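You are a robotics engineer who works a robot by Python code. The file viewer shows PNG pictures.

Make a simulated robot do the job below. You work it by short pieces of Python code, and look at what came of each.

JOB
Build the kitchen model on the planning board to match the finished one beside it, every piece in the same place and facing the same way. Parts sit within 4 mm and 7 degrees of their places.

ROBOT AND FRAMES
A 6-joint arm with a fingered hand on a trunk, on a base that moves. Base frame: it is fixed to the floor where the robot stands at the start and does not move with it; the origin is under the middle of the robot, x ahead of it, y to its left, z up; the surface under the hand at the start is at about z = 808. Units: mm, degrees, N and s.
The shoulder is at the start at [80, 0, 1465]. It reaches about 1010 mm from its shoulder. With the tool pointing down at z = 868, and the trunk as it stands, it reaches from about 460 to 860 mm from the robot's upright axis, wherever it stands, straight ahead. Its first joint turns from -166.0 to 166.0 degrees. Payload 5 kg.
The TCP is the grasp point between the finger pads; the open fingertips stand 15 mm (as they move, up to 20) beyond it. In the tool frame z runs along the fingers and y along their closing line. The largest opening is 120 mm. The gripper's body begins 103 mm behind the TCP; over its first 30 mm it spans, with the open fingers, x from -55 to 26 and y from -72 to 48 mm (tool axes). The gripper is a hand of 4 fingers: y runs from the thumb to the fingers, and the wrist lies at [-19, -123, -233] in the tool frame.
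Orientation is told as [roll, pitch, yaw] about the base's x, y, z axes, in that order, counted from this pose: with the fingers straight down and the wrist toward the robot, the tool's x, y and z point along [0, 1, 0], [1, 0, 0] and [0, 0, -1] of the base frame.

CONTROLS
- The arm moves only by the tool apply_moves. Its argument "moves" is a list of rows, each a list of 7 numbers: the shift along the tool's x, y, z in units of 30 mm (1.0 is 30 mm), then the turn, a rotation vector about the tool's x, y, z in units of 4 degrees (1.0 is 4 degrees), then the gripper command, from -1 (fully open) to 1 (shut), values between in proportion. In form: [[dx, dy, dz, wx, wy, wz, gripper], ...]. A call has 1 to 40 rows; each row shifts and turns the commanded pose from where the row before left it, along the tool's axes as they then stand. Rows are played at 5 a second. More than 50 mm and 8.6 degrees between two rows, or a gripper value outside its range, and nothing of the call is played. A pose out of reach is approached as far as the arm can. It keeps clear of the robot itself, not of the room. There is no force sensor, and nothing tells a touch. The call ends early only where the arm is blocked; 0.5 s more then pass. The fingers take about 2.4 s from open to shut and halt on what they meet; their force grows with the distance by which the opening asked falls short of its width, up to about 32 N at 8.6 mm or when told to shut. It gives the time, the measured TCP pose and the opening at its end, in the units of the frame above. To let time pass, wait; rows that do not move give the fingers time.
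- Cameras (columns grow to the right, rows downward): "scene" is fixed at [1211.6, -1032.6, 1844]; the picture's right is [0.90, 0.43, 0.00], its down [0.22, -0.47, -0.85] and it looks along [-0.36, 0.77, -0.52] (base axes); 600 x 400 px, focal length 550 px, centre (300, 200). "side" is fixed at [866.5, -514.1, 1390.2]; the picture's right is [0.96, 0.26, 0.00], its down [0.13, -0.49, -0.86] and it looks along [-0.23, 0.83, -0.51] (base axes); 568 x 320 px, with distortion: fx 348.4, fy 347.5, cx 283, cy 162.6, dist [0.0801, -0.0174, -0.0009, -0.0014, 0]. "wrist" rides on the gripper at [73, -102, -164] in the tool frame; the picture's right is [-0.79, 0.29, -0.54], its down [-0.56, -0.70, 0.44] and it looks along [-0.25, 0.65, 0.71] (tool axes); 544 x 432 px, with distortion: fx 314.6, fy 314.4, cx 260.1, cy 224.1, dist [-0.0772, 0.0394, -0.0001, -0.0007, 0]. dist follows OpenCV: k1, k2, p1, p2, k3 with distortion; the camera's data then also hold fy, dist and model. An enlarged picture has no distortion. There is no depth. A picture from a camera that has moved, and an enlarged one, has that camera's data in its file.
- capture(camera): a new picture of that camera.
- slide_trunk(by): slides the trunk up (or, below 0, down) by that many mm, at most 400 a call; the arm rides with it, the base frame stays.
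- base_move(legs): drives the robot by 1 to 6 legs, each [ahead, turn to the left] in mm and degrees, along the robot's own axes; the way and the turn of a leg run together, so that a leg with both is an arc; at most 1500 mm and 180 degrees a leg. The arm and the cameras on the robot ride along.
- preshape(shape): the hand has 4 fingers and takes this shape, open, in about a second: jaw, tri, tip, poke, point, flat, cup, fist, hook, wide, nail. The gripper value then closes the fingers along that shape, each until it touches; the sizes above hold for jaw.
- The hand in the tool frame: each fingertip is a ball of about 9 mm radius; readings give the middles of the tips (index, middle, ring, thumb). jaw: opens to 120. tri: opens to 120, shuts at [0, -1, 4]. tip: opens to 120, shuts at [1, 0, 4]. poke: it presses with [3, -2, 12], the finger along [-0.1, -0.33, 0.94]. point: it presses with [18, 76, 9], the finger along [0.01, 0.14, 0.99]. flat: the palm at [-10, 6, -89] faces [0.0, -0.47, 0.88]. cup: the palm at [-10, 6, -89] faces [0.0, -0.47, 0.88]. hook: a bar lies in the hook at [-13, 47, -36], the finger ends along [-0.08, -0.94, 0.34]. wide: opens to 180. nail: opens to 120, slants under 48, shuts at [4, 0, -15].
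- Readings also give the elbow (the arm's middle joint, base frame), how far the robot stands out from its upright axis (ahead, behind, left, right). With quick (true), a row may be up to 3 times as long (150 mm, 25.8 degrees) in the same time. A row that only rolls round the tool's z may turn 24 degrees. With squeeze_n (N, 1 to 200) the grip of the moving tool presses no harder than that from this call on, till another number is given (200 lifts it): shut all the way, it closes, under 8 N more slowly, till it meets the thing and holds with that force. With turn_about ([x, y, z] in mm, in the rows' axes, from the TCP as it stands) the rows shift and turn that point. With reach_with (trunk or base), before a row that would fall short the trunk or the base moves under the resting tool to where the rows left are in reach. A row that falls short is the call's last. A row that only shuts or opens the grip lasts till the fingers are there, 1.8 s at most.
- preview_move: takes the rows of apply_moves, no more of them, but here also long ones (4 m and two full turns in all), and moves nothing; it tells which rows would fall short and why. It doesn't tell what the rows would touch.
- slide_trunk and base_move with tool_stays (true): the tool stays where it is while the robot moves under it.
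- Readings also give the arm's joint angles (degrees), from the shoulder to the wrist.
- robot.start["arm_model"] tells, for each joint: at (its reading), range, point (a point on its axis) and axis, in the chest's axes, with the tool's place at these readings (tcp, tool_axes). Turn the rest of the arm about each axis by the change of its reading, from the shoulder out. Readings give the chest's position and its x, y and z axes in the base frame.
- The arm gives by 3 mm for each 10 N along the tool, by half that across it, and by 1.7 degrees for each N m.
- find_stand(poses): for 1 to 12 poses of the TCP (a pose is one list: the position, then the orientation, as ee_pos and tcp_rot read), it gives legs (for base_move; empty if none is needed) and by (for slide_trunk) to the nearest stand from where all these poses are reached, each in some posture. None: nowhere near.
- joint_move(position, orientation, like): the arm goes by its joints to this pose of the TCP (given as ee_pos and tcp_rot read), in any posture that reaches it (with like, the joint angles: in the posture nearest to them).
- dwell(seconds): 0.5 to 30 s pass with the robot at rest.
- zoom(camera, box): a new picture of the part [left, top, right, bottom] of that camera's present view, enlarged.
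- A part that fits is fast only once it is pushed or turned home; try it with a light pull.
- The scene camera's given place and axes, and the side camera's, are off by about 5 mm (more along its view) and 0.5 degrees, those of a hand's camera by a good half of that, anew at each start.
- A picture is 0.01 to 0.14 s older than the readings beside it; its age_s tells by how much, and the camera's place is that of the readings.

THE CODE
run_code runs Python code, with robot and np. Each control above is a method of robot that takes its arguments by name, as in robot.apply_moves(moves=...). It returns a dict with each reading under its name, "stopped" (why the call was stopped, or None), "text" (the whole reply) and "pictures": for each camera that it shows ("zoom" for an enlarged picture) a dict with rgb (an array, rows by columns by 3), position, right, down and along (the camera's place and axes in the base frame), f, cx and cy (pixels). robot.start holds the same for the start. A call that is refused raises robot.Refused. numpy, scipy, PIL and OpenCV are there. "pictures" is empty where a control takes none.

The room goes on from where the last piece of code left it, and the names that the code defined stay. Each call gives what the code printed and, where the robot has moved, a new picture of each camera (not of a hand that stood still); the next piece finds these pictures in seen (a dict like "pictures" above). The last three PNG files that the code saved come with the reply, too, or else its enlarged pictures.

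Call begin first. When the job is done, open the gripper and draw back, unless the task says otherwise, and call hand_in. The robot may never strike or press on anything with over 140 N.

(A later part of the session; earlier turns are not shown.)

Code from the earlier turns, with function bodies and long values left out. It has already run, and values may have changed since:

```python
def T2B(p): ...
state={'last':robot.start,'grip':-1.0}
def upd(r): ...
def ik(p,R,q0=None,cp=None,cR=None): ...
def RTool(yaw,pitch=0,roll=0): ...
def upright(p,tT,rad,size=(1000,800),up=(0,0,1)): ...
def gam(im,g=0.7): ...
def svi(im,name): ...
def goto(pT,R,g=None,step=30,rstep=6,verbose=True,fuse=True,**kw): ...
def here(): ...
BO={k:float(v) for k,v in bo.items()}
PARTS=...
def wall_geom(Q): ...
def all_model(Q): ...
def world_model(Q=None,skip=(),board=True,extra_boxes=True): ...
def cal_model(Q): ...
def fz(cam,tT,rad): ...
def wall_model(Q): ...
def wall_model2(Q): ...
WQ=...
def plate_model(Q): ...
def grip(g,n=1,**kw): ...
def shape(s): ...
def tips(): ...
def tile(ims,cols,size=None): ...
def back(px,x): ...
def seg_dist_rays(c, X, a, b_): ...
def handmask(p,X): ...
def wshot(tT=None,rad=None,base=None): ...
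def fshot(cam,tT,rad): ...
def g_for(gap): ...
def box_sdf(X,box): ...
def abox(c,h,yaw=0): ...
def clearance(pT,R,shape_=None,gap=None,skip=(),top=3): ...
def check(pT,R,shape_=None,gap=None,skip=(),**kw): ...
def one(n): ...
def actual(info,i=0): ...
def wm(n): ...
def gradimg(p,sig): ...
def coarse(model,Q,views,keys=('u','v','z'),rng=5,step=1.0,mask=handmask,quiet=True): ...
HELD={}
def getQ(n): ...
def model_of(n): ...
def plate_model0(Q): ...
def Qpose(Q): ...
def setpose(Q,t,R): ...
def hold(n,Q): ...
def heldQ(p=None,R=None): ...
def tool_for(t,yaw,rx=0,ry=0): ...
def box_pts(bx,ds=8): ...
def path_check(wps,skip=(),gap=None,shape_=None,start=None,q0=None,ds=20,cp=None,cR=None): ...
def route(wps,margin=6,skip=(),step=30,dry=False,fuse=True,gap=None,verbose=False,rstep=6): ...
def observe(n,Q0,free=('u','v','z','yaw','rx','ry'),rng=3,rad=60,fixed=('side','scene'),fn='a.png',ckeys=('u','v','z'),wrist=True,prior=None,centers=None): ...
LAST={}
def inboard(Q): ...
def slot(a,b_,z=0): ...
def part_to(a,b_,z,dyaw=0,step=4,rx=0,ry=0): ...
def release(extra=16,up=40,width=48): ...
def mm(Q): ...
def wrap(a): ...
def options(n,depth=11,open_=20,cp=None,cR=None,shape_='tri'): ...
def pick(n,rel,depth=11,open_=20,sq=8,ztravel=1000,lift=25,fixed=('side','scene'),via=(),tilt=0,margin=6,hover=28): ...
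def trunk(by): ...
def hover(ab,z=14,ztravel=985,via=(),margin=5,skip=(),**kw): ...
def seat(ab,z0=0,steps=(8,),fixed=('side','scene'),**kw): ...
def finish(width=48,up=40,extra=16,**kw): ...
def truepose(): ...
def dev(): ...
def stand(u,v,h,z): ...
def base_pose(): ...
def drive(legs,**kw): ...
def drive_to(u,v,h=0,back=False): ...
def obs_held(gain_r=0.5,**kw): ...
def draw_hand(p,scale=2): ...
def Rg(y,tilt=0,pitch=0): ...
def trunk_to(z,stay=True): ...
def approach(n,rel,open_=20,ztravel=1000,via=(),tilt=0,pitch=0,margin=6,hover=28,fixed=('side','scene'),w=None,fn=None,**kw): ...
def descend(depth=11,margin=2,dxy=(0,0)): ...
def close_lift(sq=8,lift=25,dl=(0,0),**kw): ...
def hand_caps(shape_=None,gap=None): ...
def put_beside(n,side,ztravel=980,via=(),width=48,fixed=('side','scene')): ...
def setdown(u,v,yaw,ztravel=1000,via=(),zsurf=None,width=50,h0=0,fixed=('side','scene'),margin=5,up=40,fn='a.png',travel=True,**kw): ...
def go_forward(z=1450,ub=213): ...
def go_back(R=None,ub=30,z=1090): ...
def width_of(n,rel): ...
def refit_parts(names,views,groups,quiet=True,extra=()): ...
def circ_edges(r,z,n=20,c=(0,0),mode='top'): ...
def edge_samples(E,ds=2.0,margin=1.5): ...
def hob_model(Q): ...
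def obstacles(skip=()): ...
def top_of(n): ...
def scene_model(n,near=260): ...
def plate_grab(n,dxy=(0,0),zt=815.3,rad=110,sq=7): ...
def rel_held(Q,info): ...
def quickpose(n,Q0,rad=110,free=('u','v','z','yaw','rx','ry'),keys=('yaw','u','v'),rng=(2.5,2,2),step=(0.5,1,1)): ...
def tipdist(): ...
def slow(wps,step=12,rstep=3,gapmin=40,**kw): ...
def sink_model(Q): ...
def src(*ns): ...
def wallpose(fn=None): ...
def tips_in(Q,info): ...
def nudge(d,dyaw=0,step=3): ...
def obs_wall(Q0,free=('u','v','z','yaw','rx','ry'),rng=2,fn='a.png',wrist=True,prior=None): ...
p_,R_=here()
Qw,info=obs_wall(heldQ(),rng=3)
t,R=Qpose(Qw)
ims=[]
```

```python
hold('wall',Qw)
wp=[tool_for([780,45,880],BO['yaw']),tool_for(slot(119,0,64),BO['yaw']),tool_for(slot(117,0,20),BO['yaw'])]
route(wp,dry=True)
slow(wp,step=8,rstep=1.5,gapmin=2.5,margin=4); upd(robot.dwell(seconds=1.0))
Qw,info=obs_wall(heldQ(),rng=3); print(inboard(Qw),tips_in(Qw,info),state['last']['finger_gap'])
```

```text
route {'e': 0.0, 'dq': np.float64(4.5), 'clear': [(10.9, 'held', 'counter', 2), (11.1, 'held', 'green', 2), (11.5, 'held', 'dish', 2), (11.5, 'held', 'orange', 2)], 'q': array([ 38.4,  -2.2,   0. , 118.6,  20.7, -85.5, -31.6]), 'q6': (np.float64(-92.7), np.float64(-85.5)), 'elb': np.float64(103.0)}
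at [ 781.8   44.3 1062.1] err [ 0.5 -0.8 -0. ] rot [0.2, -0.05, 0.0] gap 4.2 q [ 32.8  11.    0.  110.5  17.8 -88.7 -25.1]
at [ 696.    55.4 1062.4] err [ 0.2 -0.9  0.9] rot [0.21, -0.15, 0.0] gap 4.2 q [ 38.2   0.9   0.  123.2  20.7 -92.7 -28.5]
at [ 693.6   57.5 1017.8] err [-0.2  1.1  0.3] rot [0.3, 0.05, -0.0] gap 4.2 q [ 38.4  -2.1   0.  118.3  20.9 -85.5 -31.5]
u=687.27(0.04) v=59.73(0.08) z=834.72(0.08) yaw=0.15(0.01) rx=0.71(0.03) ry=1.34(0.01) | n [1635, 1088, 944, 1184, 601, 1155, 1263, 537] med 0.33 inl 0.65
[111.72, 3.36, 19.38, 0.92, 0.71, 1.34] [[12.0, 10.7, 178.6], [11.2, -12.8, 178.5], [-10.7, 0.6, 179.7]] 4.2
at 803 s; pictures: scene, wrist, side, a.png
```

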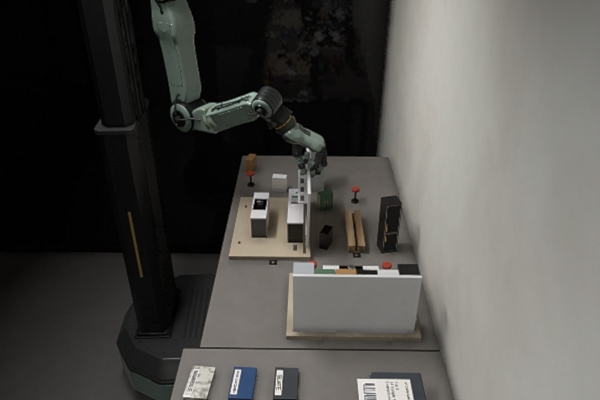

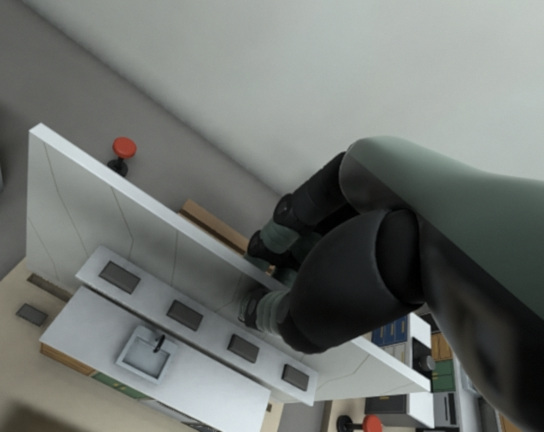

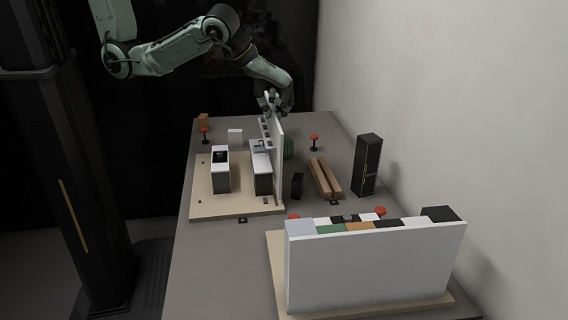

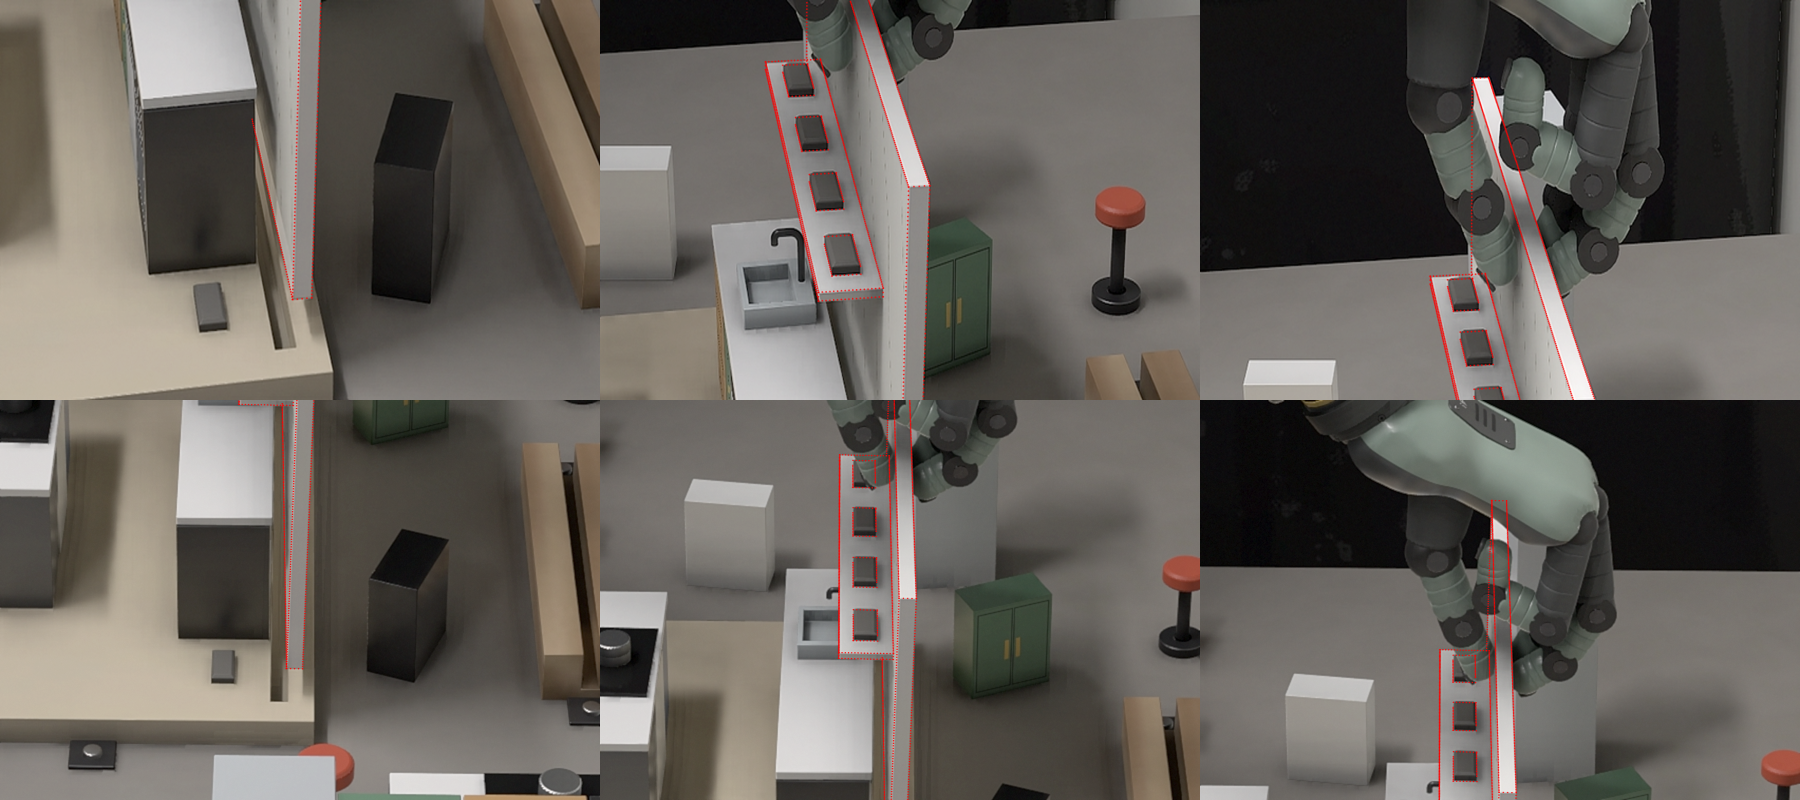

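```python
upd(robot.dwell(seconds=0.7))
Qw,info=obs_wall(Qw,rng=1,fn=None); print(inboard(Qw),tips_in(Qw,info),state['last']['finger_gap'])
hold('wall',Qw)
def wall_to(a,b_,z,dyaw=0,rx=0,ry=0,step=3,fn=None,rng=2):
    pt,Rt_=tool_for(slot(a,b_,z),BO['yaw']+dyaw,rx,ry); goto(pt,Rt_,step=step,rstep=0.5,fuse=False,verbose=False); upd(robot.dwell(seconds=1.0))
    Q,info=obs_wall(heldQ(),rng=rng,fn=fn); print('  ',inboard(Q),tips_in(Q,info),state['last']['finger_gap']); return Q
Qw=wall_to(109.5,0,11,fn='a.png')
```

```text
u=689.01(0.04) v=59.94(0.07) z=834.56(0.07) yaw=0.16(0.01) rx=0.79(0.02) ry=0.75(0.02) | n [1606, 1123, 953, 1136, 562, 1231, 1294, 541] med 0.34 inl 0.65
[113.46, 3.6, 19.22, 0.93, 0.79, 0.75] [[12.2, 10.7, 178.4], [11.3, -12.8, 178.3], [-10.6, 0.7, 179.7]] 4.2
u=684.75(0.05) v=55.72(0.07) z=827.33(0.07) yaw=-0.93(0.01) rx=0.05(0.03) ry=0.54(0.02) | n [1688, 1058, 801, 1218, 624, 1115, 1359, 576] med 0.35 inl 0.64
   [109.25, -0.68, 11.99, -0.16, 0.05, 0.54] [[11.8, 10.5, 178.8], [11.0, -13.0, 178.8], [-10.9, 0.4, 180.1]] 4.2
at 805 s; pictures: scene, wrist, side, a.png
```

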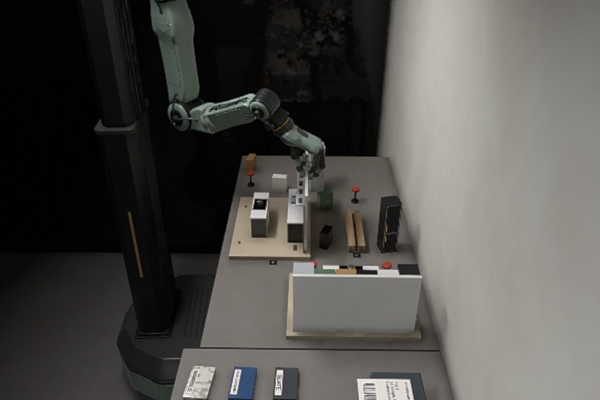

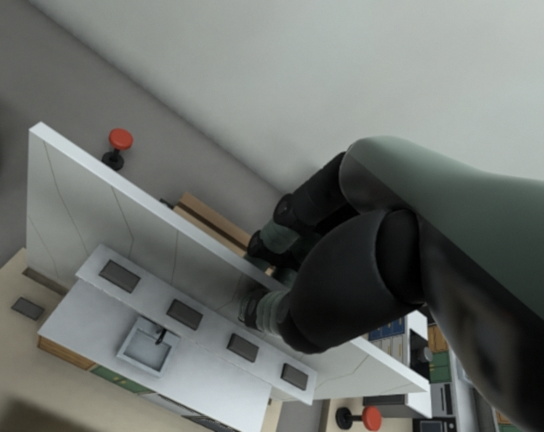

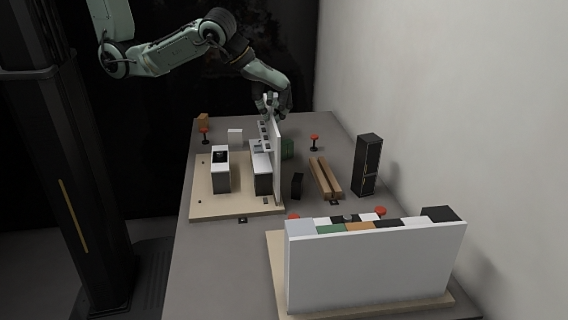

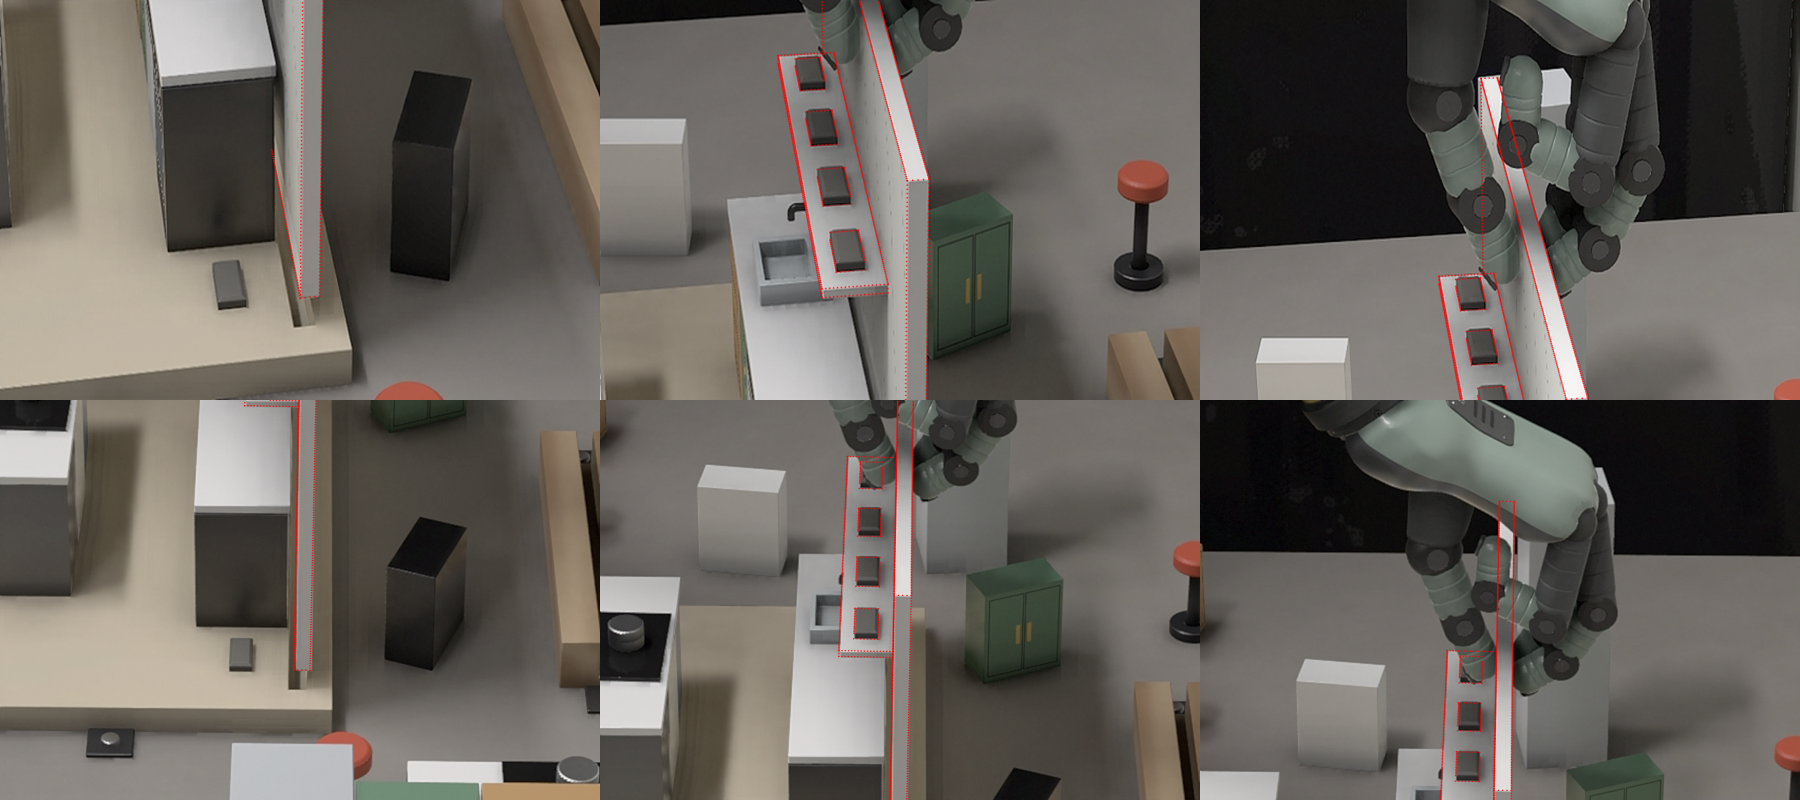

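```python
for i in range(2):
    upd(robot.dwell(seconds=0.9)); Qw,info=obs_wall(Qw,rng=1,fn=None); print(inboard(Qw))
hold('wall',Qw)
Qw=wall_to(106.5,0,6,ry=Qw['ry']*0.7,fn='a.png')
```

```text
u=685.01(0.05) v=55.71(0.07) z=827.36(0.07) yaw=-0.45(0.01) rx=0.15(0.02) ry=0.39(0.02) | n [1659, 1071, 789, 1201, 603, 1136, 1343, 581] med 0.33 inl 0.66
[109.51, -0.68, 12.02, 0.32, 0.15, 0.39]
u=684.65(0.05) v=55.63(0.07) z=827.36(0.07) yaw=-0.43(0.01) rx=0.13(0.03) ry=0.50(0.02) | n [1680, 1078, 783, 1198, 603, 1130, 1342, 574] med 0.33 inl 0.66
[109.16, -0.77, 12.02, 0.33, 0.13, 0.5]
u=681.82(0.05) v=57.10(0.07) z=820.10(0.06) yaw=-0.97(0.01) rx=0.12(0.02) ry=0.32(0.02) | n [1752, 1114, 833, 1255, 610, 1292, 1519, 669] med 0.34 inl 0.65
   [106.3, 0.67, 4.75, -0.2, 0.12, 0.32] [[12.4, 10.7, 178.6], [11.4, -12.8, 178.6], [-11.4, 0.6, 180.2]] 4.5
at 809 s; pictures: scene, wrist, side, a.png
```

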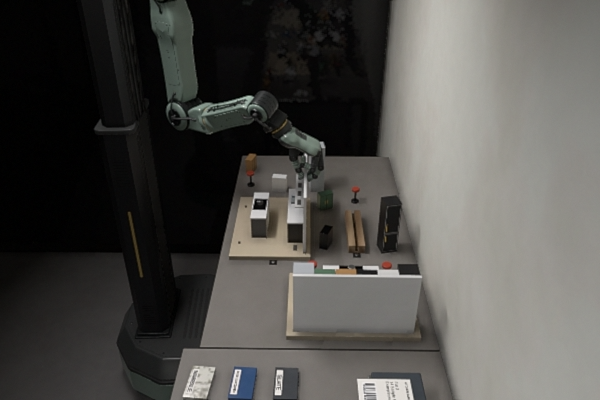

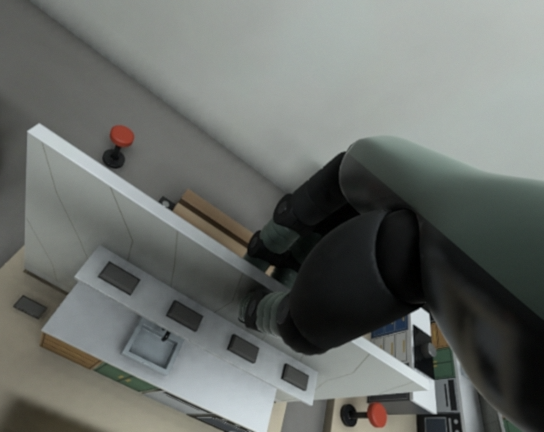

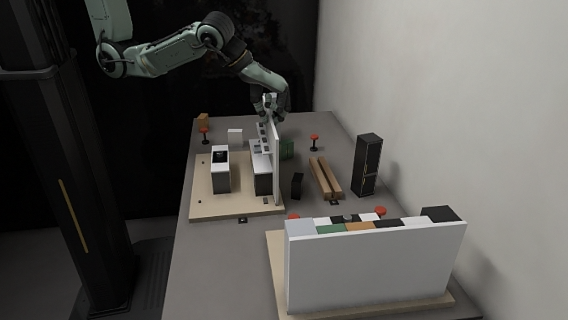

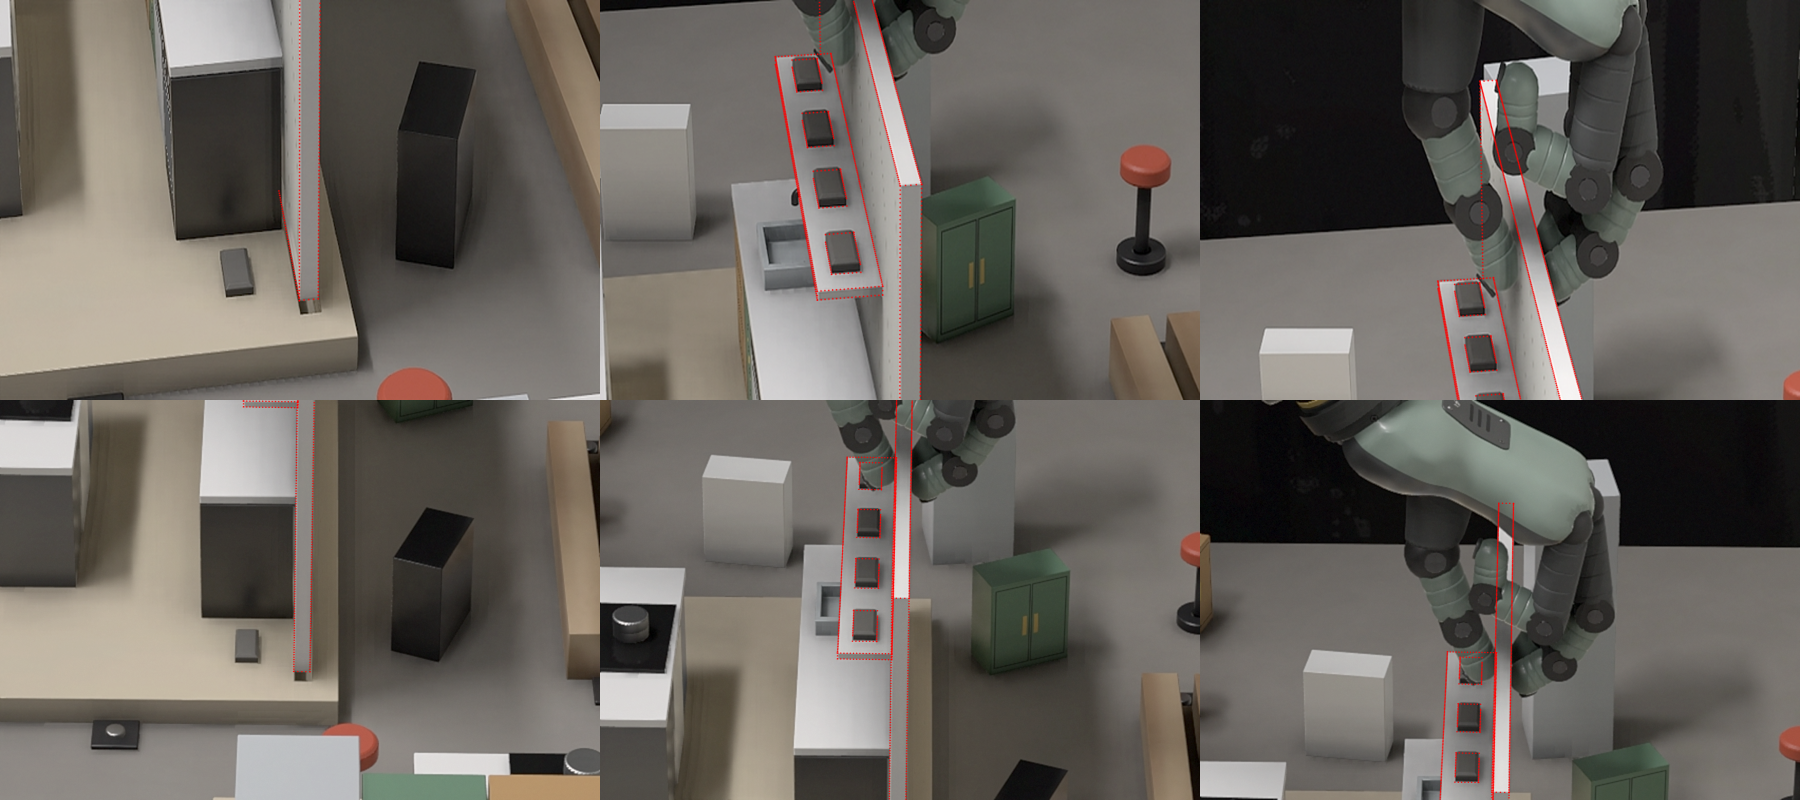

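```python
nudge([0.1,-0.3,-5],0,step=1.5); upd(robot.dwell(seconds=0.5))
Qp=heldQ(); Qw,info=obs_wall(Qp,rng=2); print(inboard(Qp),inboard(Qw),tips_in(Qw,info),state['last']['finger_gap'])
```

```text
u=681.43(0.05) v=56.62(0.06) z=814.97(0.06) yaw=-0.88(0.01) rx=0.09(0.03) ry=0.36(0.02) | n [1766, 1070, 788, 1265, 664, 1240, 1569, 706] med 0.35 inl 0.63
[106.6, -0.3, 1.0, 0.0, -0.0, 0.35] [105.92, 0.17, -0.37, -0.11, 0.09, 0.36] [[12.5, 10.7, 178.5], [11.5, -12.8, 178.6], [-11.3, 0.7, 180.2]] 4.5
at 811 s; pictures: scene, wrist, side, a.png
```

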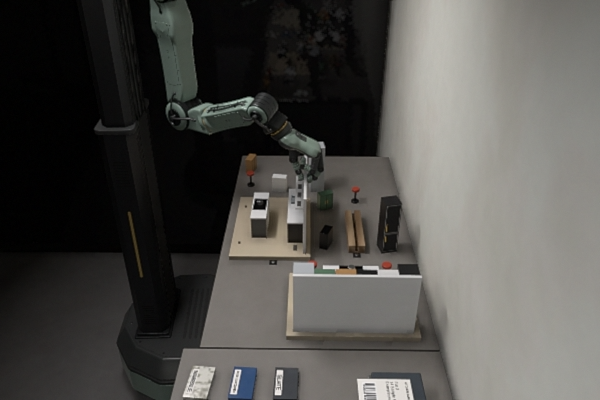

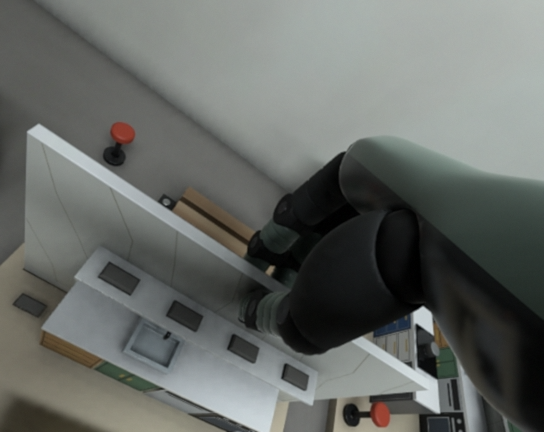

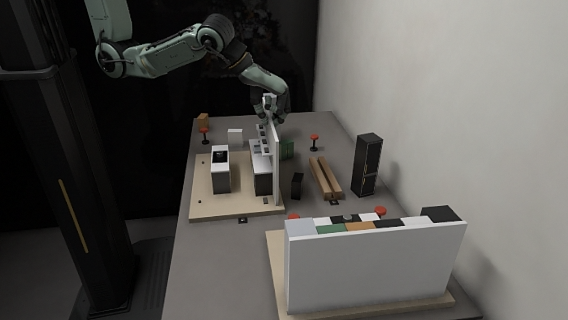

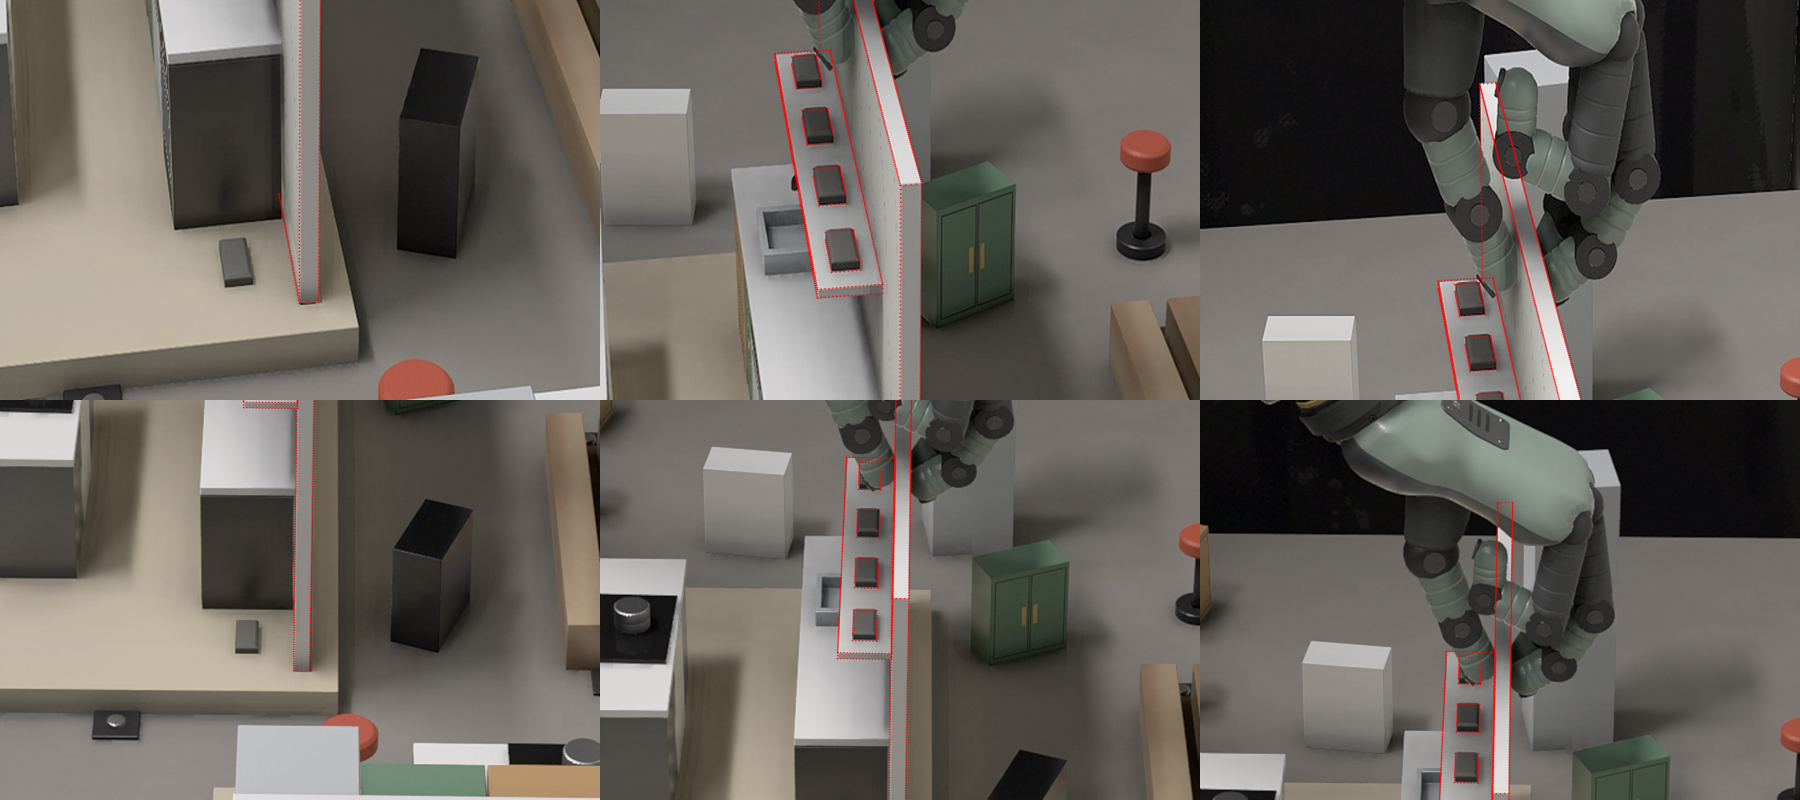

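```python
hold('wall',Qw)
nudge([-0.2,0,-6],0,step=1.5)
Qp=heldQ(); Qw,info=obs_wall(Qp,rng=2,fn=None); print(inboard(Qp),inboard(Qw),tips_in(Qw,info),state['last']['finger_gap'])
if inboard(Qw)[2]<-4.5:
    hold('wall',Qw); nudge([0,0,-12.6-inboard(Qw)[2]],0,step=1.5)
    Qp=heldQ(); Qw,info=obs_wall(Qp,rng=2); print(inboard(Qp),inboard(Qw),tips_in(Qw,info),state['last']['finger_gap'])
```

```text
u=681.40(0.05) v=56.43(0.07) z=810.27(0.07) yaw=-0.86(0.01) rx=0.13(0.03) ry=0.40(0.02) | n [1753, 1092, 738, 1354, 699, 1204, 1629, 741] med 0.35 inl 0.63
[105.72, 0.17, -6.37, -0.11, 0.09, 0.36] [105.9, -0.02, -5.07, -0.09, 0.13, 0.4] [[12.4, 10.7, 178.6], [11.4, -12.8, 178.6], [-11.4, 0.6, 180.2]] 4.5
u=681.38(0.05) v=56.48(0.07) z=802.36(0.07) yaw=-0.89(0.01) rx=0.04(0.03) ry=0.18(0.02) | n [1727, 1026, 724, 1441, 691, 1080, 1521, 791] med 0.34 inl 0.63
[105.9, -0.02, -12.6, -0.09, 0.13, 0.4] [105.88, 0.03, -12.99, -0.12, 0.04, 0.18] [[12.3, 10.6, 178.6], [11.3, -12.9, 178.6], [-11.5, 0.5, 180.3]] 4.6
at 815 s; pictures: scene, wrist, side, a.png
```

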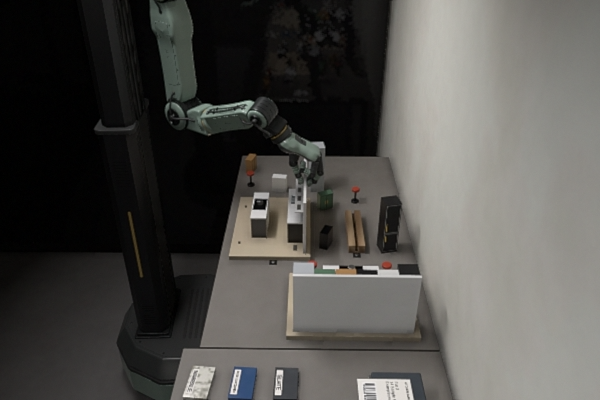

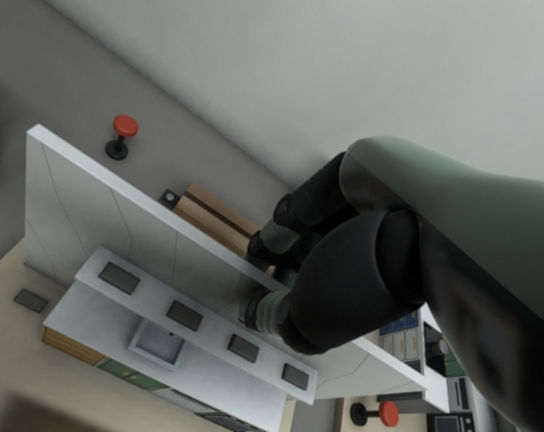

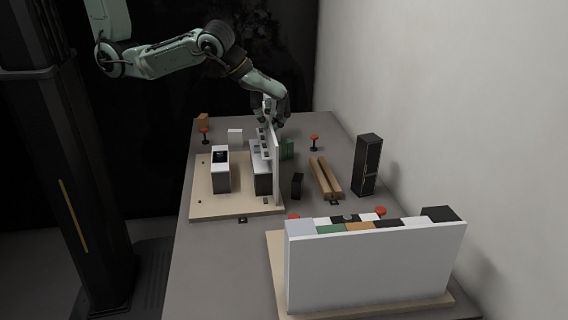

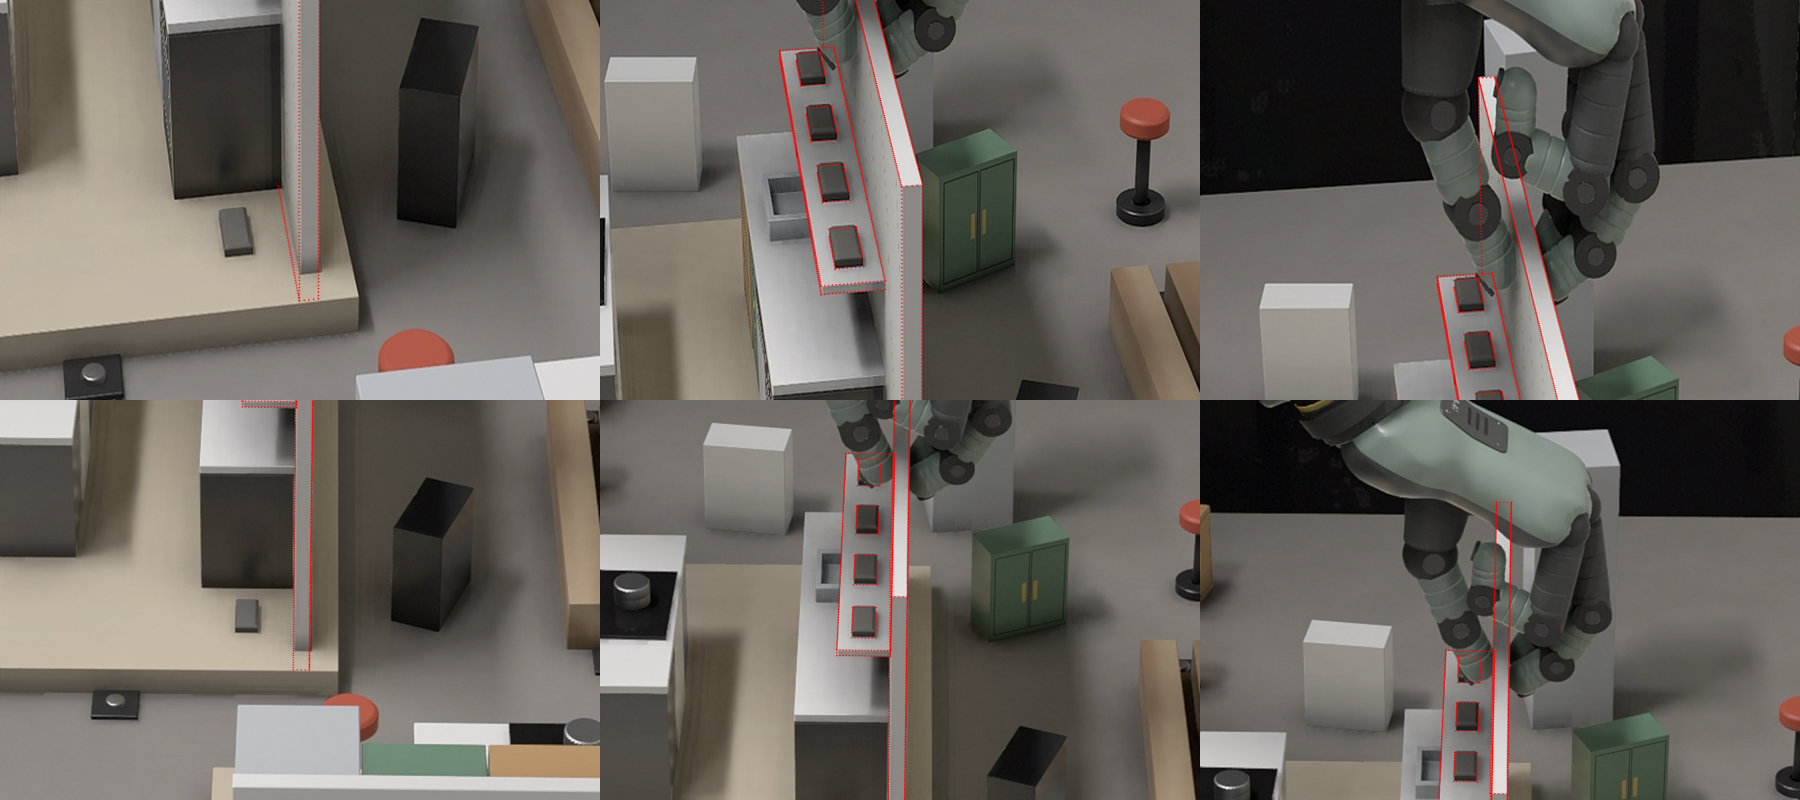

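```python
HELD.clear(); WQ.update(Qw)
grip(g_for(30)); upd(robot.dwell(seconds=0.7))
p_,R_=here(); goto(p_+[0,0,50],R_,step=6,fuse=False); upd(robot.dwell(seconds=0.7))
Qw,info=obs_wall(WQ,rng=3); print(inboard(Qw)); WQ.update(Qw)
```

```text
at [ 684.1   54.9 1036.9] err [-0.  -1.5  2.1] rot [0.19, -0.06, -0.34] gap 30.1 q [ 39.1  -3.1   0.  122.4  20.2 -86.9 -30.2]
u=681.62(0.05) v=56.60(0.07) z=802.27(0.05) yaw=-0.87(0.01) rx=0.01(0.02) ry=0.02(0.02) | n [1850, 1196, 734, 1476, 874, 1082, 1611, 834] med 0.34 inl 0.64
[106.11, 0.15, -13.07, -0.11, 0.01, 0.02]
at 820 s; pictures: scene, wrist, side, a.png
```

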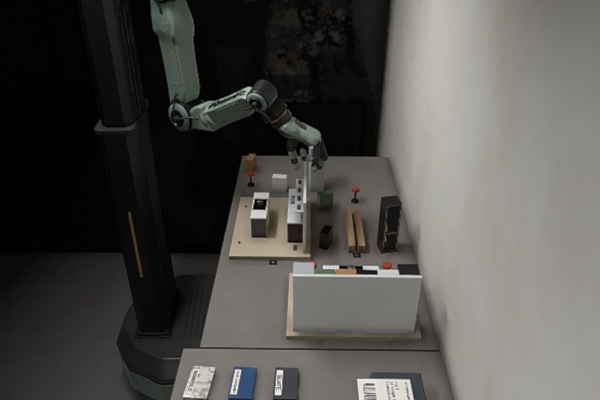

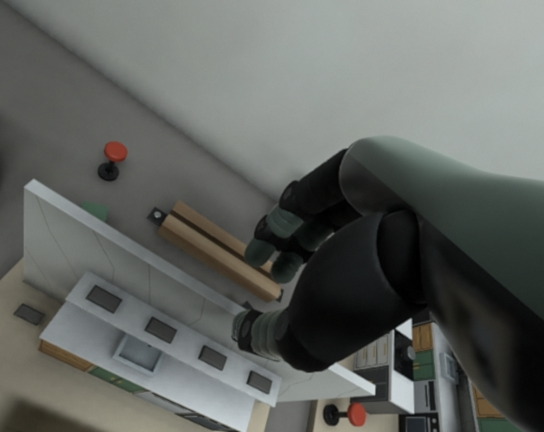

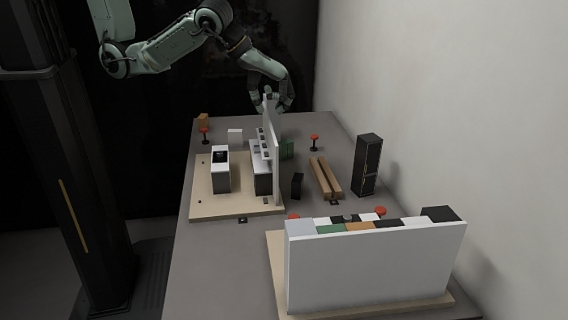

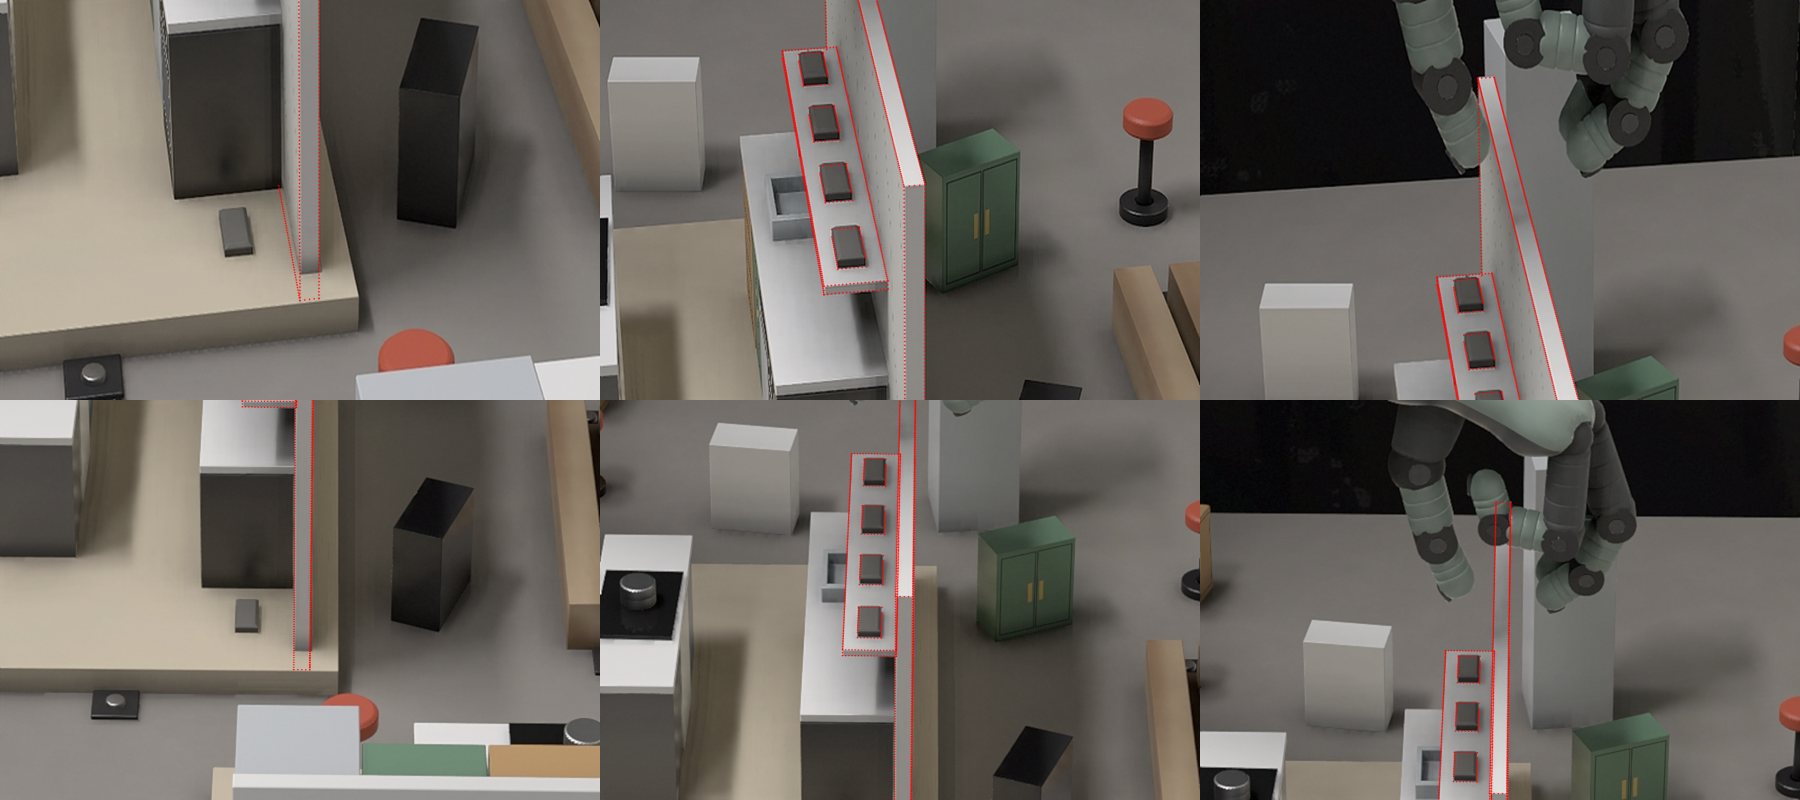

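```python
WQ['trust']=True
c,h=base_pose(); Q=PARTS['tblack']
for tilt,pitch in ((0,0),(8,0),(8,-4)):
    R=Rg(Q['yaw']-90,tilt,pitch); p=np.array([Q['u'],Q['v'],976.7-13])
    q,e,pts=ik(T2B(p+[0,0,90]),R,[-30,25,0,90,0,-80,0]); print('pick',tilt,pitch,path_check([(p,R)],skip=('tblack',),gap=66,start=(p+[0,0,90],R),q0=q))
    for ub in (c[0],100):
        S=stand(ub,c[1],h,1555); R=Rg(BO['yaw']-90,tilt,pitch); p=slot(77.5-2,127.9,176.7-13); p0=p+[-30,30,60]
        q,e,pts=ik(T2B(p0),R,[-30,25,0,90,0,-80,70],S['cp'],S['cR']); print('   place',round(ub),path_check([(p,R)],skip=('tblack',),gap=60,start=(p0,R),q0=q,**S))
```

```text
pick 0 0 {'e': 0.0, 'dq': np.float64(5.0), 'clear': [(5.8, 'hand', 'room', 0), (123.8, 'hand', 'holder', 0), (144.7, 'arm', 'room', 0), (149.2, 'hand', 'table', 0)], 'q': array([ 34.8,  39.5,   0. ,  47.4,  28.7, -62.1, -53. ]), 'q6': (np.float64(-72.8), np.float64(-62.1)), 'elb': np.float64(47.4)}
   place 212 {'e': 16.3, 'dq': np.float64(4.1), 'clear': [(4.2, 'hand', 'wall0', 0), (33.5, 'hand', 'wall1', 0), (68.5, 'hand', 'tgrey', 0), (70.1, 'hand', 'sink_1', 0)], 'q': array([  -9. ,   -3.4,    0. ,  111. ,  -39.1, -111.4,   88.9]), 'q6': (np.float64(-115.0), np.float64(-111.4)), 'elb': np.float64(111.0)}
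   place 100 {'e': 0.0, 'dq': np.float64(4.3), 'clear': [(4.2, 'hand', 'wall0', 0), (33.5, 'hand', 'wall1', 0), (68.5, 'hand', 'tgrey', 0), (70.1, 'hand', 'sink_1', 0)], 'q': array([  -6.2,   11.9,    0. ,   92.6,  -38.4, -107.3,   88.7]), 'q6': (np.float64(-114.6), np.float64(-107.3)), 'elb': np.float64(92.6)}
pick 8 0 {'e': 0.0, 'dq': np.float64(7.4), 'clear': [(4.6, 'hand', 'room', 0), (123.9, 'hand', 'holder', 0), (137.1, 'arm', 'room', 0), (147.7, 'hand', 'table', 0)], 'q': array([ 36.8,  46.5,   0. ,  33.2,  35.6, -62.2, -56.4]), 'q6': (np.float64(-74.2), np.float64(-62.2)), 'elb': np.float64(33.2)}
   place 212 {'e': 0.0, 'dq': np.float64(4.0), 'clear': [(5.2, 'hand', 'wall0', 0), (33.1, 'hand', 'wall1', 0), (70.0, 'hand', 'tgrey', 0), (70.2, 'hand', 'sink_1', 0)], 'q': array([ -10.2,   -7.9,    0. ,  114.6,  -39.3, -105.1,   95.2]), 'q6': (np.float64(-113.0), np.float64(-105.1)), 'elb': np.float64(114.6)}
   place 100 {'e': 0.0, 'dq': np.float64(4.2), 'clear': [(5.2, 'hand', 'wall0', 0), (33.1, 'hand', 'wall1', 0), (70.0, 'hand', 'tgrey', 0), (70.2, 'hand', 'sink_1', 0)], 'q': array([  -6.9,    7.3,    0. ,   97.7,  -38.7, -101.8,   93.7]), 'q6': (np.float64(-109.2), np.float64(-101.8)), 'elb': np.float64(97.7)}
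pick 8 -4 {'e': 0.0, 'dq': np.float64(6.8), 'clear': [(7.2, 'hand', 'room', 0), (121.1, 'hand', 'holder', 0), (146.8, 'hand', 'table', 0), (152.3, 'arm', 'room', 0)], 'q': array([ 37.8,  43.8,   0. ,  36.9,  39.6, -61.8, -58.9]), 'q6': (np.float64(-72.8), np.float64(-61.8)), 'elb': np.float64(36.9)}
   place 212 {'e': 0.0, 'dq': np.float64(4.0), 'clear': [(5.2, 'hand', 'wall0', 0), (35.8, 'hand', 'wall1', 0), (68.5, 'hand', 'tgrey', 0), (73.6, 'hand', 'sink_1', 0)], 'q': array([ -12.9,   -7.6,    0. ,  112.7,  -43.3, -105.7,   96.7]), 'q6': (np.float64(-113.6), np.float64(-105.7)), 'elb': np.float64(112.7)}
   place 100 {'e': 0.0, 'dq': np.float64(4.2), 'clear': [(5.2, 'hand', 'wall0', 0), (35.8, 'hand', 'wall1', 0), (68.5, 'hand', 'tgrey', 0), (73.6, 'hand', 'sink_1', 0)], 'q': array([  -8.9,    7.6,    0. ,   95.8,  -42.7, -101.8,   95. ]), 'q6': (np.float64(-109.1), np.float64(-101.8)), 'elb': np.float64(95.8)}
at 820 s; pictures: none, as the robot has not moved
```

```python
p_,R_=here(); route([(np.r_[p_[:2],1060],R_),([820,0,1060],RTool(5))]); trunk_to(1480)
approach('tblack',-90,open_=14,ztravel=1050,tilt=12,pitch=-3,margin=4,hover=30,rad=110,fn='a.png')
```

```text
at [ 821.3   -2.3 1059.2] err [ 1.3 -2.3 -0.8] rot [0.1, 0.01, -0.3] gap 30.1 q [ 35.9  19.1   0.   98.2  21.7 -86.8 -33. ]
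chest [93.1, 300.2, 1485.4] tcp [ 821.    -2.6 1059.2] [36.0, 22.6, 0.0, 103.4, 22.1, -95.0, -30.3]
at [ 936.9  -50.1 1005.2] err [-1.1 -1.2 -1.5] rot [0.08, 0.12, -0.26] gap 63.7 q [ 38.4  44.2   0.   52.7  37.  -78.  -46.3]
u=937.89(0.04) v=-49.37(0.10) yaw=101.85(0.08) | n [235, 227, 596, 509] med 0.37 inl 0.66
moved by [-0.1 -0.4 -1. ] off [-1.1 -0.6  0.3]
at 829 s; pictures: scene, wrist, side, a.png
```

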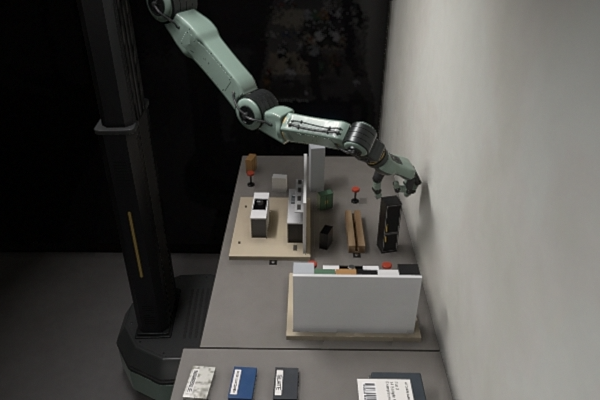

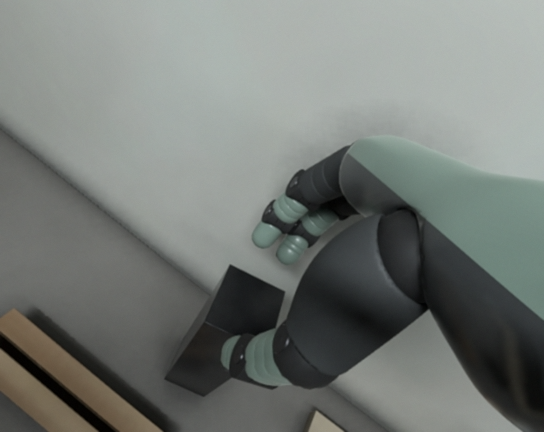

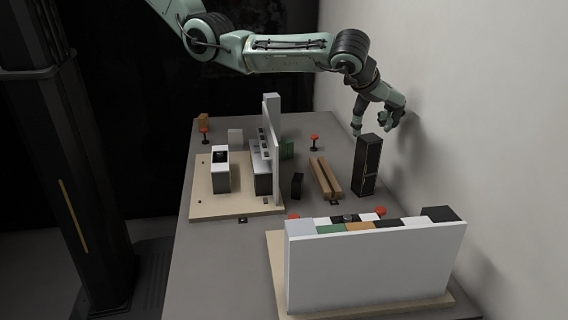

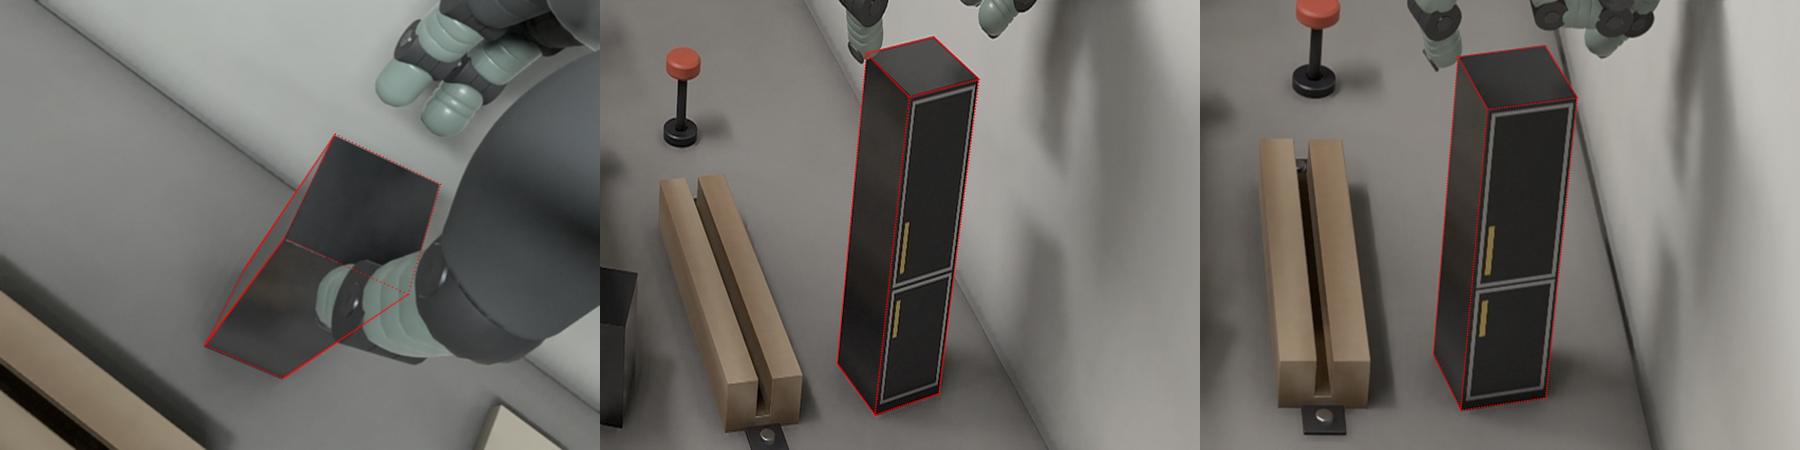

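```python
descend(depth=11,margin=2,dxy=(0.4+0.8,-2))
Qh=close_lift(sq=5,lift=15,rad=110); print(tips_in(Qh,LAST['info']))
```

```text
at [942.2 -52.1 966.4] err [ 1.5 -0.3  0.8] rot [-0.02, 0.1, -0.05] gap 63.7 q [ 38.3  45.3   0.   43.9  38.  -71.2 -50.5]
gap 44.4 [[12.3, 29.5, 4.6], [-10.7, 30.1, 4.8], [-32.7, -7.0, -74.7], [-0.4, -35.0, 4.3]]
u=939.81(0.08) v=-47.91(0.20) z=814.62(0.15) yaw=102.42(0.08) rx=-0.30(0.04) ry=0.01(0.06) | n [253, 251, 491, 386] med 0.23 inl 0.75
  pred [362.22, -102.71, -0.34, 102.62, -0.0, 0.0] meas [365.68, -100.87, -0.72, 103.19, -0.3, 0.01]
[[9.1, -31.8, 165.2], [-13.4, -32.4, 160.3], [-2.5, 32.6, 159.9]]
at 834 s; pictures: scene, wrist, side, a.png
```

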